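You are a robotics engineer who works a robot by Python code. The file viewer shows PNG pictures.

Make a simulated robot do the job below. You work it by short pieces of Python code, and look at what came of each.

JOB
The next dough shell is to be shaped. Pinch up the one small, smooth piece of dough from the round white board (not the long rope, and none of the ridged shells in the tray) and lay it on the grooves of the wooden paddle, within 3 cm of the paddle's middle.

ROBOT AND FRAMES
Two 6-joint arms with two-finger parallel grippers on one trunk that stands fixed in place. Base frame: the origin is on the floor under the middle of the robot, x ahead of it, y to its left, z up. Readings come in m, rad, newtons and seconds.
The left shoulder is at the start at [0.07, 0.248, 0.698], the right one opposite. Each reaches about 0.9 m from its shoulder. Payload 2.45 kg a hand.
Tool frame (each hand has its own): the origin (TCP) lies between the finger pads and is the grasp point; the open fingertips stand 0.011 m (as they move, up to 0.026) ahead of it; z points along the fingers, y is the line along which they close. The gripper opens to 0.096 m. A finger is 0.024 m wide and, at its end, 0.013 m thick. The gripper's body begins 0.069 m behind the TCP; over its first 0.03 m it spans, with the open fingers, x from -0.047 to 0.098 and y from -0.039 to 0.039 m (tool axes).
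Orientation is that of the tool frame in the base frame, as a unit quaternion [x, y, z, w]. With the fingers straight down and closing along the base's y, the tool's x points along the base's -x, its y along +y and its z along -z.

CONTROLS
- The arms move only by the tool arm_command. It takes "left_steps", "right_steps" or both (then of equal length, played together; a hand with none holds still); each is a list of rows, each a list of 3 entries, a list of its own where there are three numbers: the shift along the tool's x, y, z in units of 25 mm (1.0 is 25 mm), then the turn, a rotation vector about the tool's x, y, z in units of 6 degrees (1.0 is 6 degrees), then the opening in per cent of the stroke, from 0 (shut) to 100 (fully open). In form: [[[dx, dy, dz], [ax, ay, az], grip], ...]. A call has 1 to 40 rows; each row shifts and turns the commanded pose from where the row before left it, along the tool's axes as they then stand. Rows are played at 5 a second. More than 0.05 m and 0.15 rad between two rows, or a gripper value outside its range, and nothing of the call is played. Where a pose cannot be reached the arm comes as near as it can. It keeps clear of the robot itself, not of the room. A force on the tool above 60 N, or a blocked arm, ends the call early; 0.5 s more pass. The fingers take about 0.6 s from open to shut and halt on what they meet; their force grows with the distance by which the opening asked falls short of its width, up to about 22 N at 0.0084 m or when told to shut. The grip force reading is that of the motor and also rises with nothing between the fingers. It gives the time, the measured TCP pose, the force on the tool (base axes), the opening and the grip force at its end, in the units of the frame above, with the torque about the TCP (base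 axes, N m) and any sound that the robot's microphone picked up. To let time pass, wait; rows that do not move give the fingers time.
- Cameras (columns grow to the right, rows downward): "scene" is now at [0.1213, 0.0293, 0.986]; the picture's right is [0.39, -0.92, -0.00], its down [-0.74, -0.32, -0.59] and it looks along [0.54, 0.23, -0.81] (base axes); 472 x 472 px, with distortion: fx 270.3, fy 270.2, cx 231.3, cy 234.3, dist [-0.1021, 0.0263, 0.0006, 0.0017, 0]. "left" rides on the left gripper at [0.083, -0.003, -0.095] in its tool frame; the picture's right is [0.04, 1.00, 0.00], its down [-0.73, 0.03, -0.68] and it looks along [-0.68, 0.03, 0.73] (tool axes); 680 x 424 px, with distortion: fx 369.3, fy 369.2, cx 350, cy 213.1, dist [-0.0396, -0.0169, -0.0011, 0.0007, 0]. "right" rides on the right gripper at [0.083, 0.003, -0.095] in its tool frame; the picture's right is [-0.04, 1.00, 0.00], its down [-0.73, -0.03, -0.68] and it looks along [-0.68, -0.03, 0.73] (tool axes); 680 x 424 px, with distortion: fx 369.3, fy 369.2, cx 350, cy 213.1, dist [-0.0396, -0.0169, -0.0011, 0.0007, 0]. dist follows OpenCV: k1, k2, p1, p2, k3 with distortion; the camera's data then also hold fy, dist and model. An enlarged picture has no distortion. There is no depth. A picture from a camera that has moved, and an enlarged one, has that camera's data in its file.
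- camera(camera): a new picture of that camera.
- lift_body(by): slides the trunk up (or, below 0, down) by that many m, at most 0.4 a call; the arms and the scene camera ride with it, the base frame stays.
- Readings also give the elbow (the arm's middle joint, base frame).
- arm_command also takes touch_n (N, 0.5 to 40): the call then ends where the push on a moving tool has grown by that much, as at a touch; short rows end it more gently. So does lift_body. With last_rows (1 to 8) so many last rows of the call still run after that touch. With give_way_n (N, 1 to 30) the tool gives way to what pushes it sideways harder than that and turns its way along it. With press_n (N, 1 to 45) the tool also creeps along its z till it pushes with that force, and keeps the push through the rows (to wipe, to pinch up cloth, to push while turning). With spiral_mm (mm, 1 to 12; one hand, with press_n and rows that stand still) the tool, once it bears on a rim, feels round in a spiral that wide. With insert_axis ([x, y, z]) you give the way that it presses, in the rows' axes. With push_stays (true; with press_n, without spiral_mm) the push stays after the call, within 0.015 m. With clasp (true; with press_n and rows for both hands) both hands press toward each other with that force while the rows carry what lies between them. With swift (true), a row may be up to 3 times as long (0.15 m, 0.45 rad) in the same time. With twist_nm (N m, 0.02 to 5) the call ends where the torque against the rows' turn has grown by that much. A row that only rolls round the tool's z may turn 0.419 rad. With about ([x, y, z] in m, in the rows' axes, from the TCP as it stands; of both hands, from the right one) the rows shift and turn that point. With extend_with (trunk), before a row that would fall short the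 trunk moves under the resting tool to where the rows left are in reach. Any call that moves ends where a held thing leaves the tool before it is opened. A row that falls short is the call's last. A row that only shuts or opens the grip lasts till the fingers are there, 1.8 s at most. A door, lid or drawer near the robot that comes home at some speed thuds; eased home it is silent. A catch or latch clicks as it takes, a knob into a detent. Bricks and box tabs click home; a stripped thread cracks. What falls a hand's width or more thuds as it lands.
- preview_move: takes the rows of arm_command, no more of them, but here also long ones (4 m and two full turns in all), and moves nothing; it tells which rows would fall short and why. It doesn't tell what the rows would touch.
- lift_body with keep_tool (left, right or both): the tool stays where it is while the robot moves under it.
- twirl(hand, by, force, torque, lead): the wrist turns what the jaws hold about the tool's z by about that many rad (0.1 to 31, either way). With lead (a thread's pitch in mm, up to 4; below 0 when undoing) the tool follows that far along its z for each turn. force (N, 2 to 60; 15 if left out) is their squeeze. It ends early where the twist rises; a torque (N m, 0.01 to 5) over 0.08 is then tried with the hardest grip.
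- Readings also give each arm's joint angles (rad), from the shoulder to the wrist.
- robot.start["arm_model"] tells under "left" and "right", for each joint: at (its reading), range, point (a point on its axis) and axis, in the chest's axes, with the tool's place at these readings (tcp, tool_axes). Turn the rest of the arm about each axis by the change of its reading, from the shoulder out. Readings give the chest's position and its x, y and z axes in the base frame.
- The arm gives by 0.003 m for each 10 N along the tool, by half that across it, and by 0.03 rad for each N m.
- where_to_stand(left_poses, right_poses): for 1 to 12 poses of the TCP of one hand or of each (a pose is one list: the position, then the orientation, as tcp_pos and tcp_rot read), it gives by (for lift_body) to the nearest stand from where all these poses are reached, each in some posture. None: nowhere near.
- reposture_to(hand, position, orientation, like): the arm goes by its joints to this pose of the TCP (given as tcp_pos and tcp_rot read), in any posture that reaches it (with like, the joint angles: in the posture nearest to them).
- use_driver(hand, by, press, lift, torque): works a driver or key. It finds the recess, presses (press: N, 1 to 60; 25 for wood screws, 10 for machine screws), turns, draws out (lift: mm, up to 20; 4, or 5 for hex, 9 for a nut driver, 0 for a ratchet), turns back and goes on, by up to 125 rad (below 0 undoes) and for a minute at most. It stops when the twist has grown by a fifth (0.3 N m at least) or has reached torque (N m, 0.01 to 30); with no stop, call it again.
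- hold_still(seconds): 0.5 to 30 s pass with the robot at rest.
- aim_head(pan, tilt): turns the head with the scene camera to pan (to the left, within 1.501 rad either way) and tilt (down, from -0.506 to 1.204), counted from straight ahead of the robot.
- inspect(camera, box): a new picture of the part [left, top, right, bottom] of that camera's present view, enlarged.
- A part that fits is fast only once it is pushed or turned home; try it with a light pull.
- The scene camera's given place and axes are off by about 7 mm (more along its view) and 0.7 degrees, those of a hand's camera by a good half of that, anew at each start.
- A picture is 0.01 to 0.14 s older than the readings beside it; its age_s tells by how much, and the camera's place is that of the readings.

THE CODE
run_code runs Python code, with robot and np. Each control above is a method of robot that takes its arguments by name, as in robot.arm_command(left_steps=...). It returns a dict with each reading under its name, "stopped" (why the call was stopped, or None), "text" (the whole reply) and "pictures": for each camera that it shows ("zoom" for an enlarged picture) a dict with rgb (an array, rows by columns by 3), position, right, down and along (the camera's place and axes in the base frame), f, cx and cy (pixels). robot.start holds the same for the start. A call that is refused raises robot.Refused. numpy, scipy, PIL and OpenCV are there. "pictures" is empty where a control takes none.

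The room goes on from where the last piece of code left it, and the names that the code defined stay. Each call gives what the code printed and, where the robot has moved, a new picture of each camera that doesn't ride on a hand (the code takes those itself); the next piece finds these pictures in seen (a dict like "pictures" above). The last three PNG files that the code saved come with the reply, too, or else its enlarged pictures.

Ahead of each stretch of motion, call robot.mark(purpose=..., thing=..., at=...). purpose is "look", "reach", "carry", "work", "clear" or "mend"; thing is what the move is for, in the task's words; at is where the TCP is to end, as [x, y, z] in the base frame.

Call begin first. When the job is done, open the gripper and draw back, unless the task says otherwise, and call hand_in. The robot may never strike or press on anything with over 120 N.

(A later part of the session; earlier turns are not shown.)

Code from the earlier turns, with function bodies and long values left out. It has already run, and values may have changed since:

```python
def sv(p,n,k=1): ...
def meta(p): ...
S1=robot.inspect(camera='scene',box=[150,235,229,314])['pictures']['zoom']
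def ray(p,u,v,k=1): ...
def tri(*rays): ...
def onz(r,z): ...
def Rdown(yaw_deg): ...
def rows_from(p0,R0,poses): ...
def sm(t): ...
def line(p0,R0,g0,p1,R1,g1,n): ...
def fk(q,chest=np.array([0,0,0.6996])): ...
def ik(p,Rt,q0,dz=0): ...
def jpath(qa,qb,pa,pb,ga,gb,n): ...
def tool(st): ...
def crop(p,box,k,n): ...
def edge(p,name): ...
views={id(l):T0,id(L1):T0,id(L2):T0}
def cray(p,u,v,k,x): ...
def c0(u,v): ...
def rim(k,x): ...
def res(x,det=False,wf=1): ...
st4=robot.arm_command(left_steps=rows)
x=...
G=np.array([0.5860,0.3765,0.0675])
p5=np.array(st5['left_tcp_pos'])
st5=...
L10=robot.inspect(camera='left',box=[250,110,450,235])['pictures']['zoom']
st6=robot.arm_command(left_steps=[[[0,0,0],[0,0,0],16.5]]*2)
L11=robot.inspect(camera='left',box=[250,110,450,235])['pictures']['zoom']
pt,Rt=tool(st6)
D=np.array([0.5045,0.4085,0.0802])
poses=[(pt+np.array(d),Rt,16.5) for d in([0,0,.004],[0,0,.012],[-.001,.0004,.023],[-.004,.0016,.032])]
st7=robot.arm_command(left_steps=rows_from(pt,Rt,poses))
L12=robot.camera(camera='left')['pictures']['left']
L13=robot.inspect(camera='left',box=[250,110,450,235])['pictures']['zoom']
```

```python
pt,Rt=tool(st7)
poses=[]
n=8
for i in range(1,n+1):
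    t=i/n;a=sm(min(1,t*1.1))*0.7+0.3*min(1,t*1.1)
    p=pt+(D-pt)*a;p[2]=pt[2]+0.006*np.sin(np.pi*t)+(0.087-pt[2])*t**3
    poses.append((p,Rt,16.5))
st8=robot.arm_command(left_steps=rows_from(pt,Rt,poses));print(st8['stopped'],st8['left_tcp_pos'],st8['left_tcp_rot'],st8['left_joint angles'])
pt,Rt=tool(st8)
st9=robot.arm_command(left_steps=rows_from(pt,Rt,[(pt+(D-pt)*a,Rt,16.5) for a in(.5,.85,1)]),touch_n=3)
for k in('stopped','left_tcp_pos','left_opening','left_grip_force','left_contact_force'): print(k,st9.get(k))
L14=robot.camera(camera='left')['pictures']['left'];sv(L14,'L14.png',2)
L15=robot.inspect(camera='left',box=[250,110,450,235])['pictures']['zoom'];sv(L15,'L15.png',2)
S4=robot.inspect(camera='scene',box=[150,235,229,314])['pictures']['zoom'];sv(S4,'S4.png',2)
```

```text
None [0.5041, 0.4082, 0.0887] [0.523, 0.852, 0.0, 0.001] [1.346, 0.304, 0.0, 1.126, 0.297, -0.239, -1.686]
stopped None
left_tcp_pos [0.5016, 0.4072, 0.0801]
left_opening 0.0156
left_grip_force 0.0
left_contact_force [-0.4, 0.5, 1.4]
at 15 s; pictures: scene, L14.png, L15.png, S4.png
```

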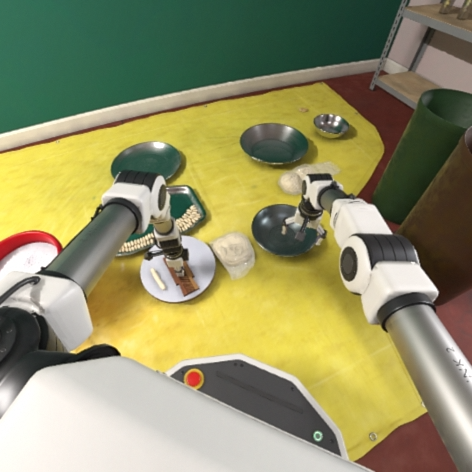

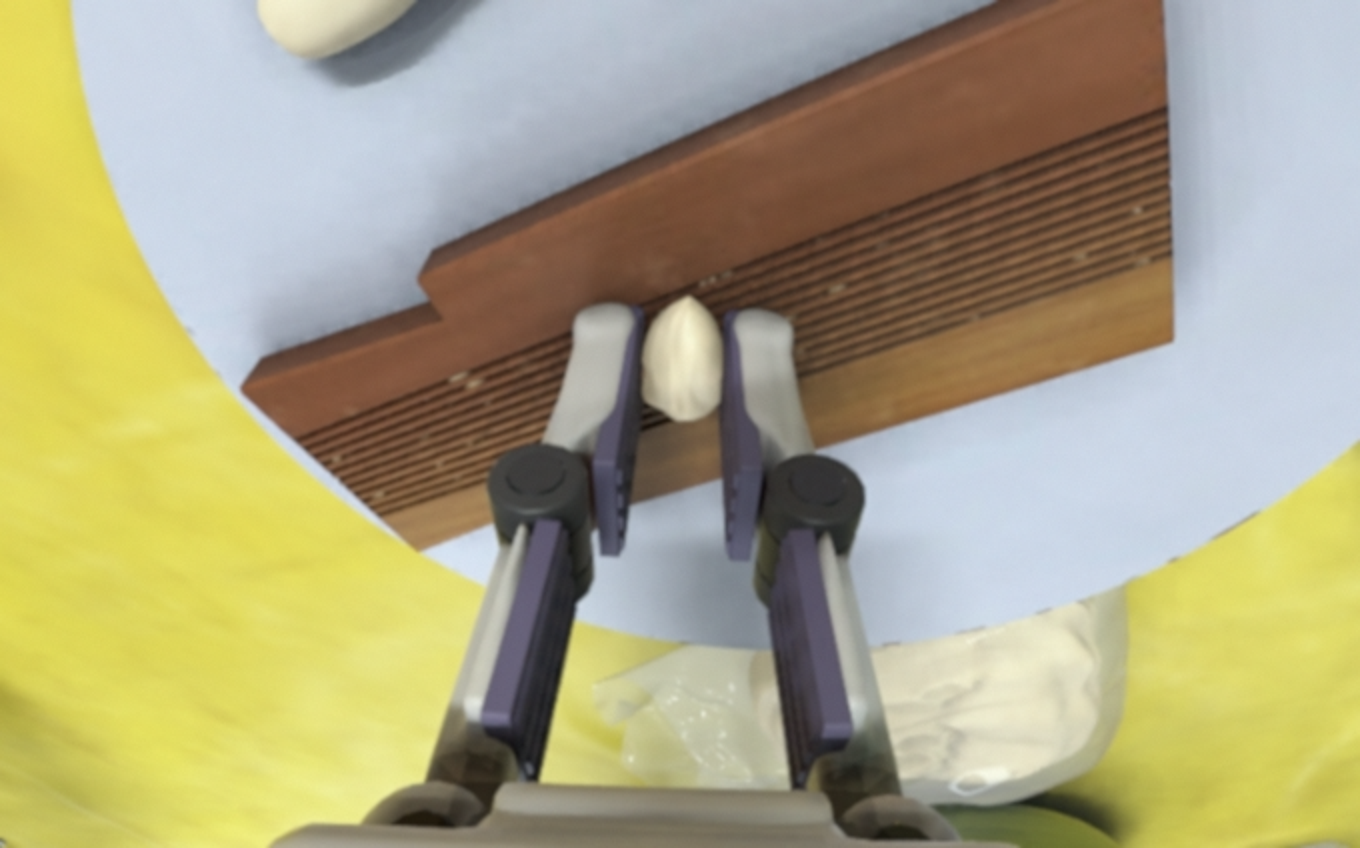

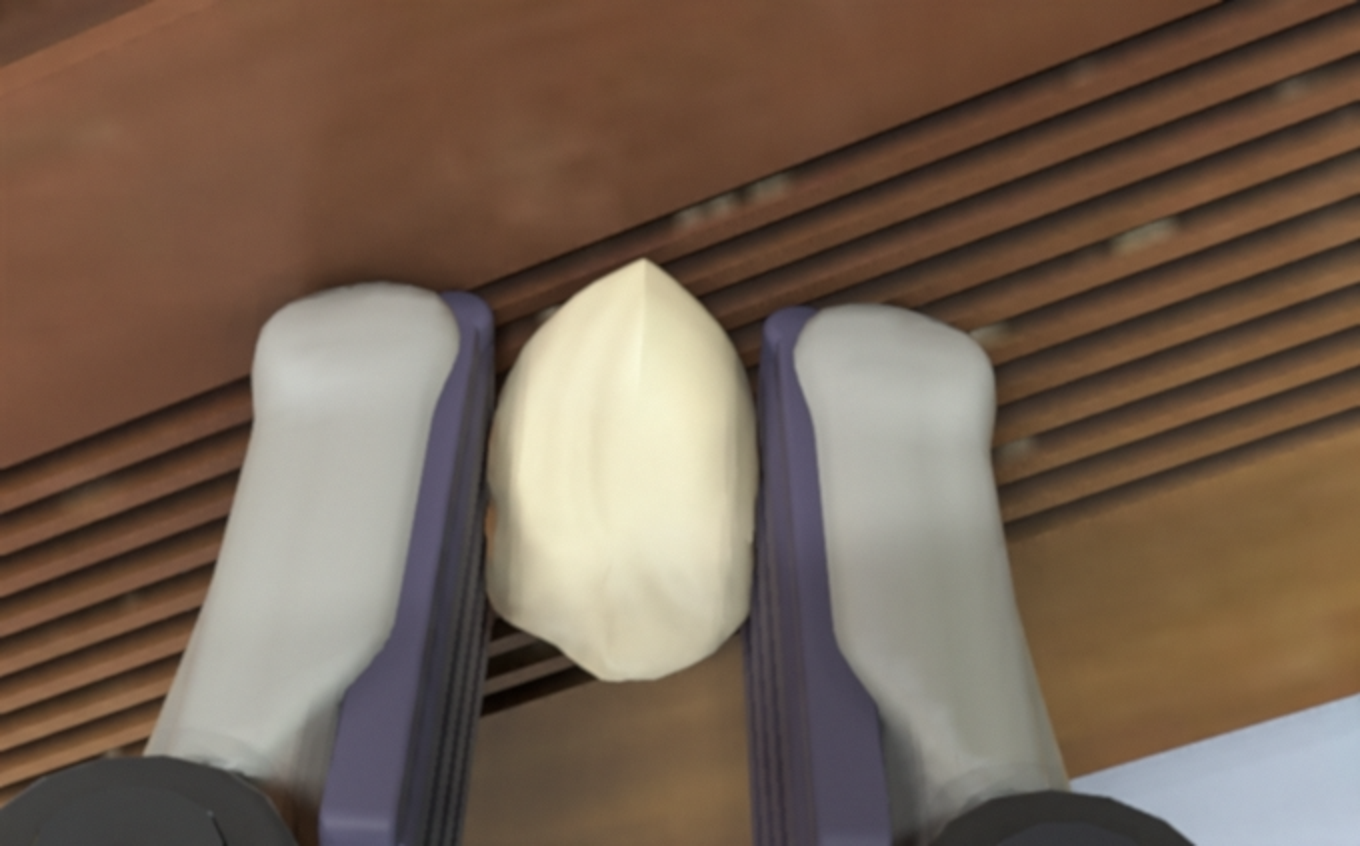

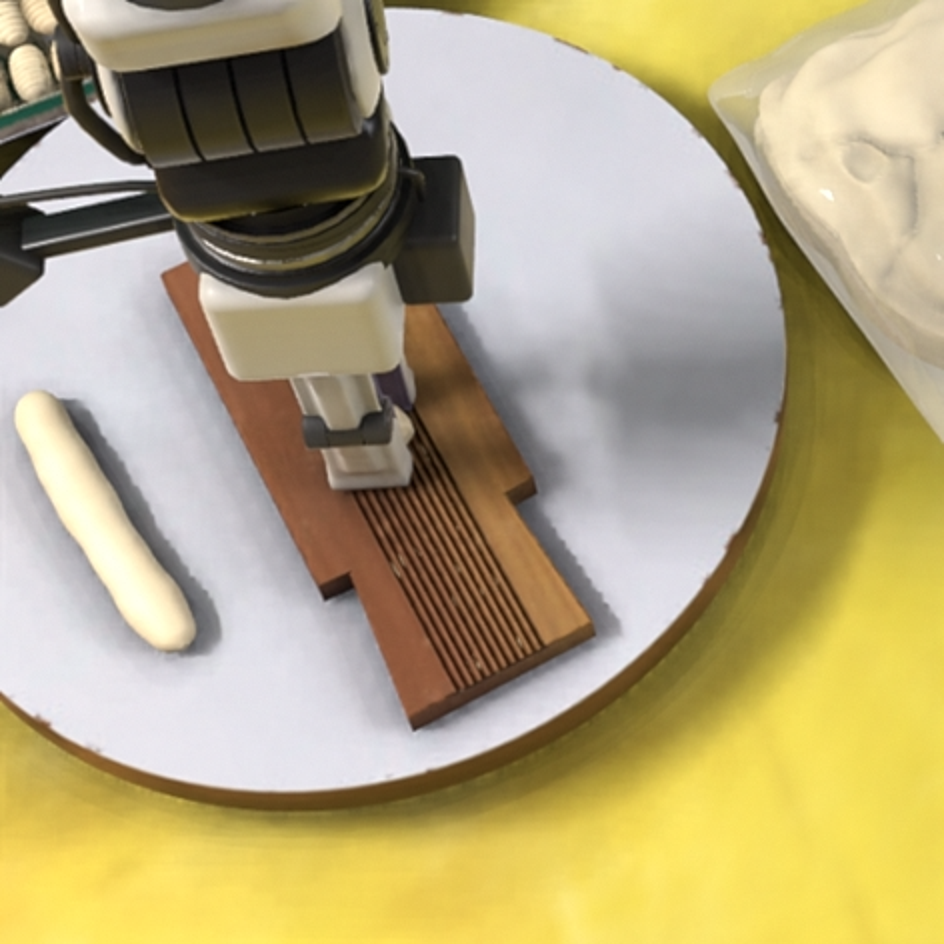

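```python
pt,Rt=tool(st9)
C=pt+np.array([0.004,0,0.11])
robot.mark(purpose='clear',thing='small smooth piece of dough',at=C.tolist())
poses=[(pt,Rt,g) for g in(22,30,40,44)]+[(pt+(C-pt)*a,Rt,g) for a,g in((.04,48),(.14,55),(.3,66),(.5,78),(.7,90),(.87,100),(.97,100),(1,100))]
rows=rows_from(pt,Rt,poses)
pv=robot.preview_move(left_steps=rows)['text'];print(pv)
if 'every row' in pv:
    st10=robot.arm_command(left_steps=rows);print(st10['text'])
    L16=robot.camera(camera='left')['pictures']['left'];sv(L16,'L16.png',2)
    S5=robot.inspect(camera='scene',box=[150,235,229,314])['pictures']['zoom'];sv(S5,'S5.png',2)
```

```text
every row is in reach
time: 18.4
left_tcp_pos: [0.507, 0.4065, 0.1895]
left_tcp_rot: [0.523, 0.852, -0.001, 0.001]
left_contact_force: [-0.7, 0.2, 0.3]
left_moment: [-0.05, -0.03, 0.01]
left_opening: 0.0957
left_grip_force: 0.1
left_joint angles: [1.648, 0.368, 0.0, 1.456, -0.134, -0.19, -1.335]
left_elbow: [0.4209, 0.3847, 0.6964]
right_tcp_pos: [0.6691, 0.0229, 0.2901]
right_tcp_rot: [0.0, 1.0, 0.001, 0.0]
right_contact_force: [0.2, -0.1, -0.5]
right_moment: [-0.04, 0.02, 0.0]
right_opening: 0.096
right_grip_force: 0.1
right_joint angles: [1.4, -0.41, 0.0, 0.316, -0.075, -1.098, 0.44]
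right_elbow: [0.4025, -0.0966, 0.6103]
left joints allow a turn about the tool's z of: [1.745, -4.363]
trunk travel left (down, up): [-0.182, 0.658]
chest position: [0.0002, -0.0001, 0.6996]
chest axes: [[1.0, 0.0, 0.0001], [0.0, 1.0, 0.0015], [-0.0001, -0.0015, 1.0]]
head pan, tilt: [0.405, 0.942]
at 18 s; pictures: scene, L16.png, S5.png
```

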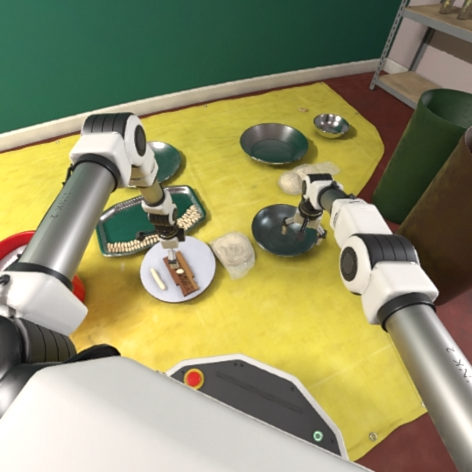

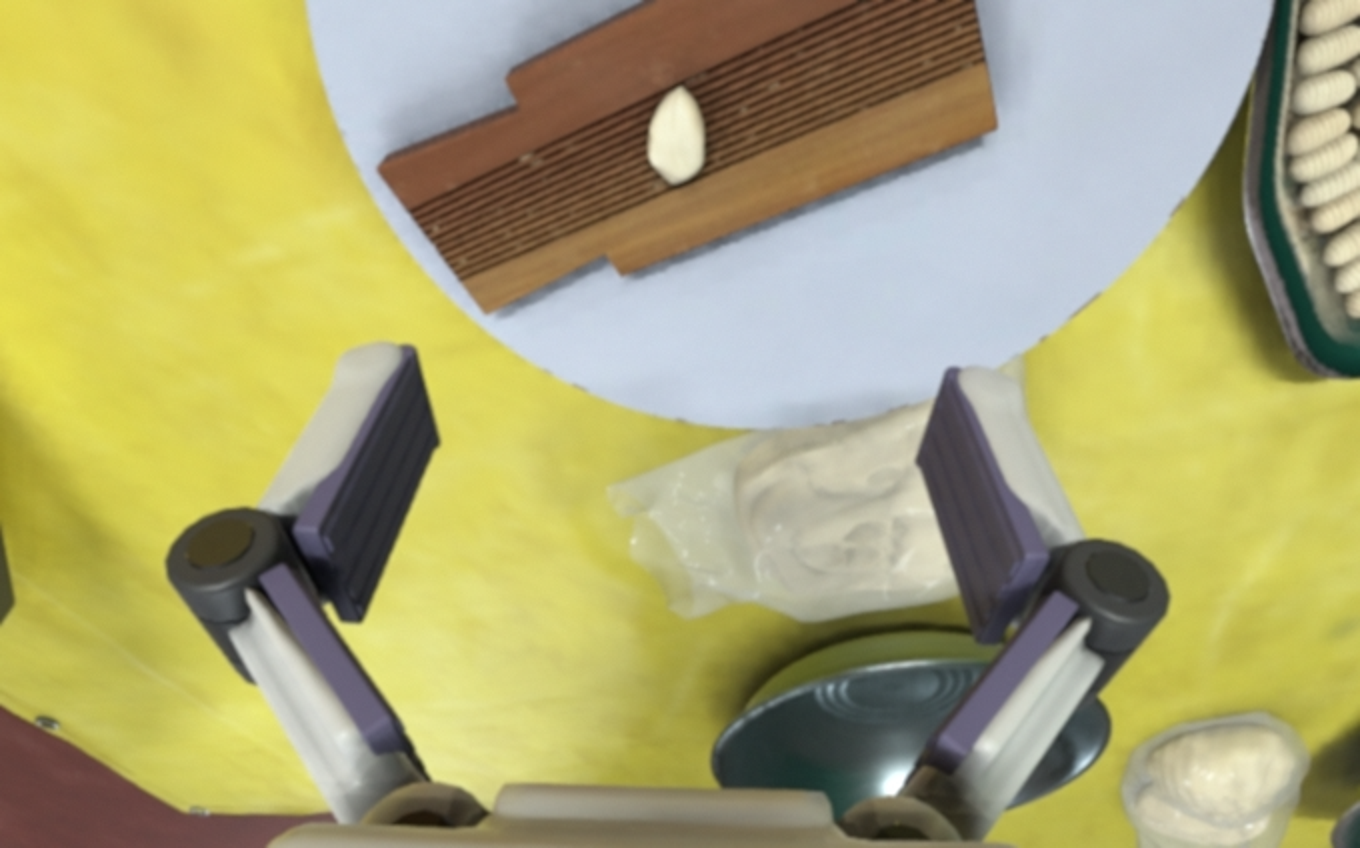

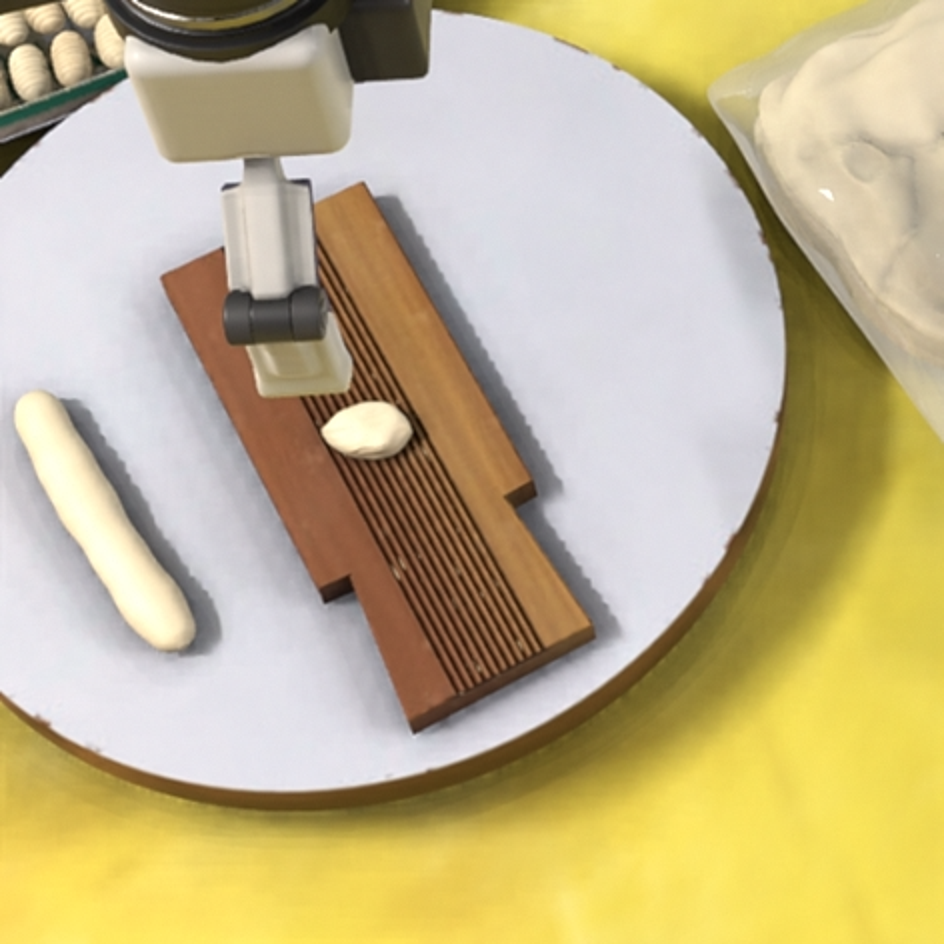

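```python
views[id(L16)]=tool(st10)
X,e=tri(cray(L16,677,138,2,x),cray(S5,368,431,2,x))
cs=np.array([onz(cray(S5,u,v,2,x),x[16]) for u,v in((161,277),(363,182),(410,718),(595,625))])
print(X.round(4),np.round(e,4),cs.mean(0).round(4),np.linalg.norm((X-cs.mean(0))[:2]))
print((cs-np.array([onz(cray(S1,u,v,2,x),x[16]) for u,v in((161,274),(363,180),(409,716),(594,623))])).round(4))
```

```text
[0.5008 0.4076 0.0577] [0.0005 0.0005] [0.5021 0.4053 0.0517] 0.0026527086524446427
[[-0.001  -0.0006  0.    ]
 [-0.0007 -0.0004  0.    ]
 [-0.0004 -0.0006  0.    ]
 [-0.0005 -0.0006  0.    ]]
at 18 s; pictures: none, as the robot has not moved
```

Request:
hand_in()

```text
Handed in.
```

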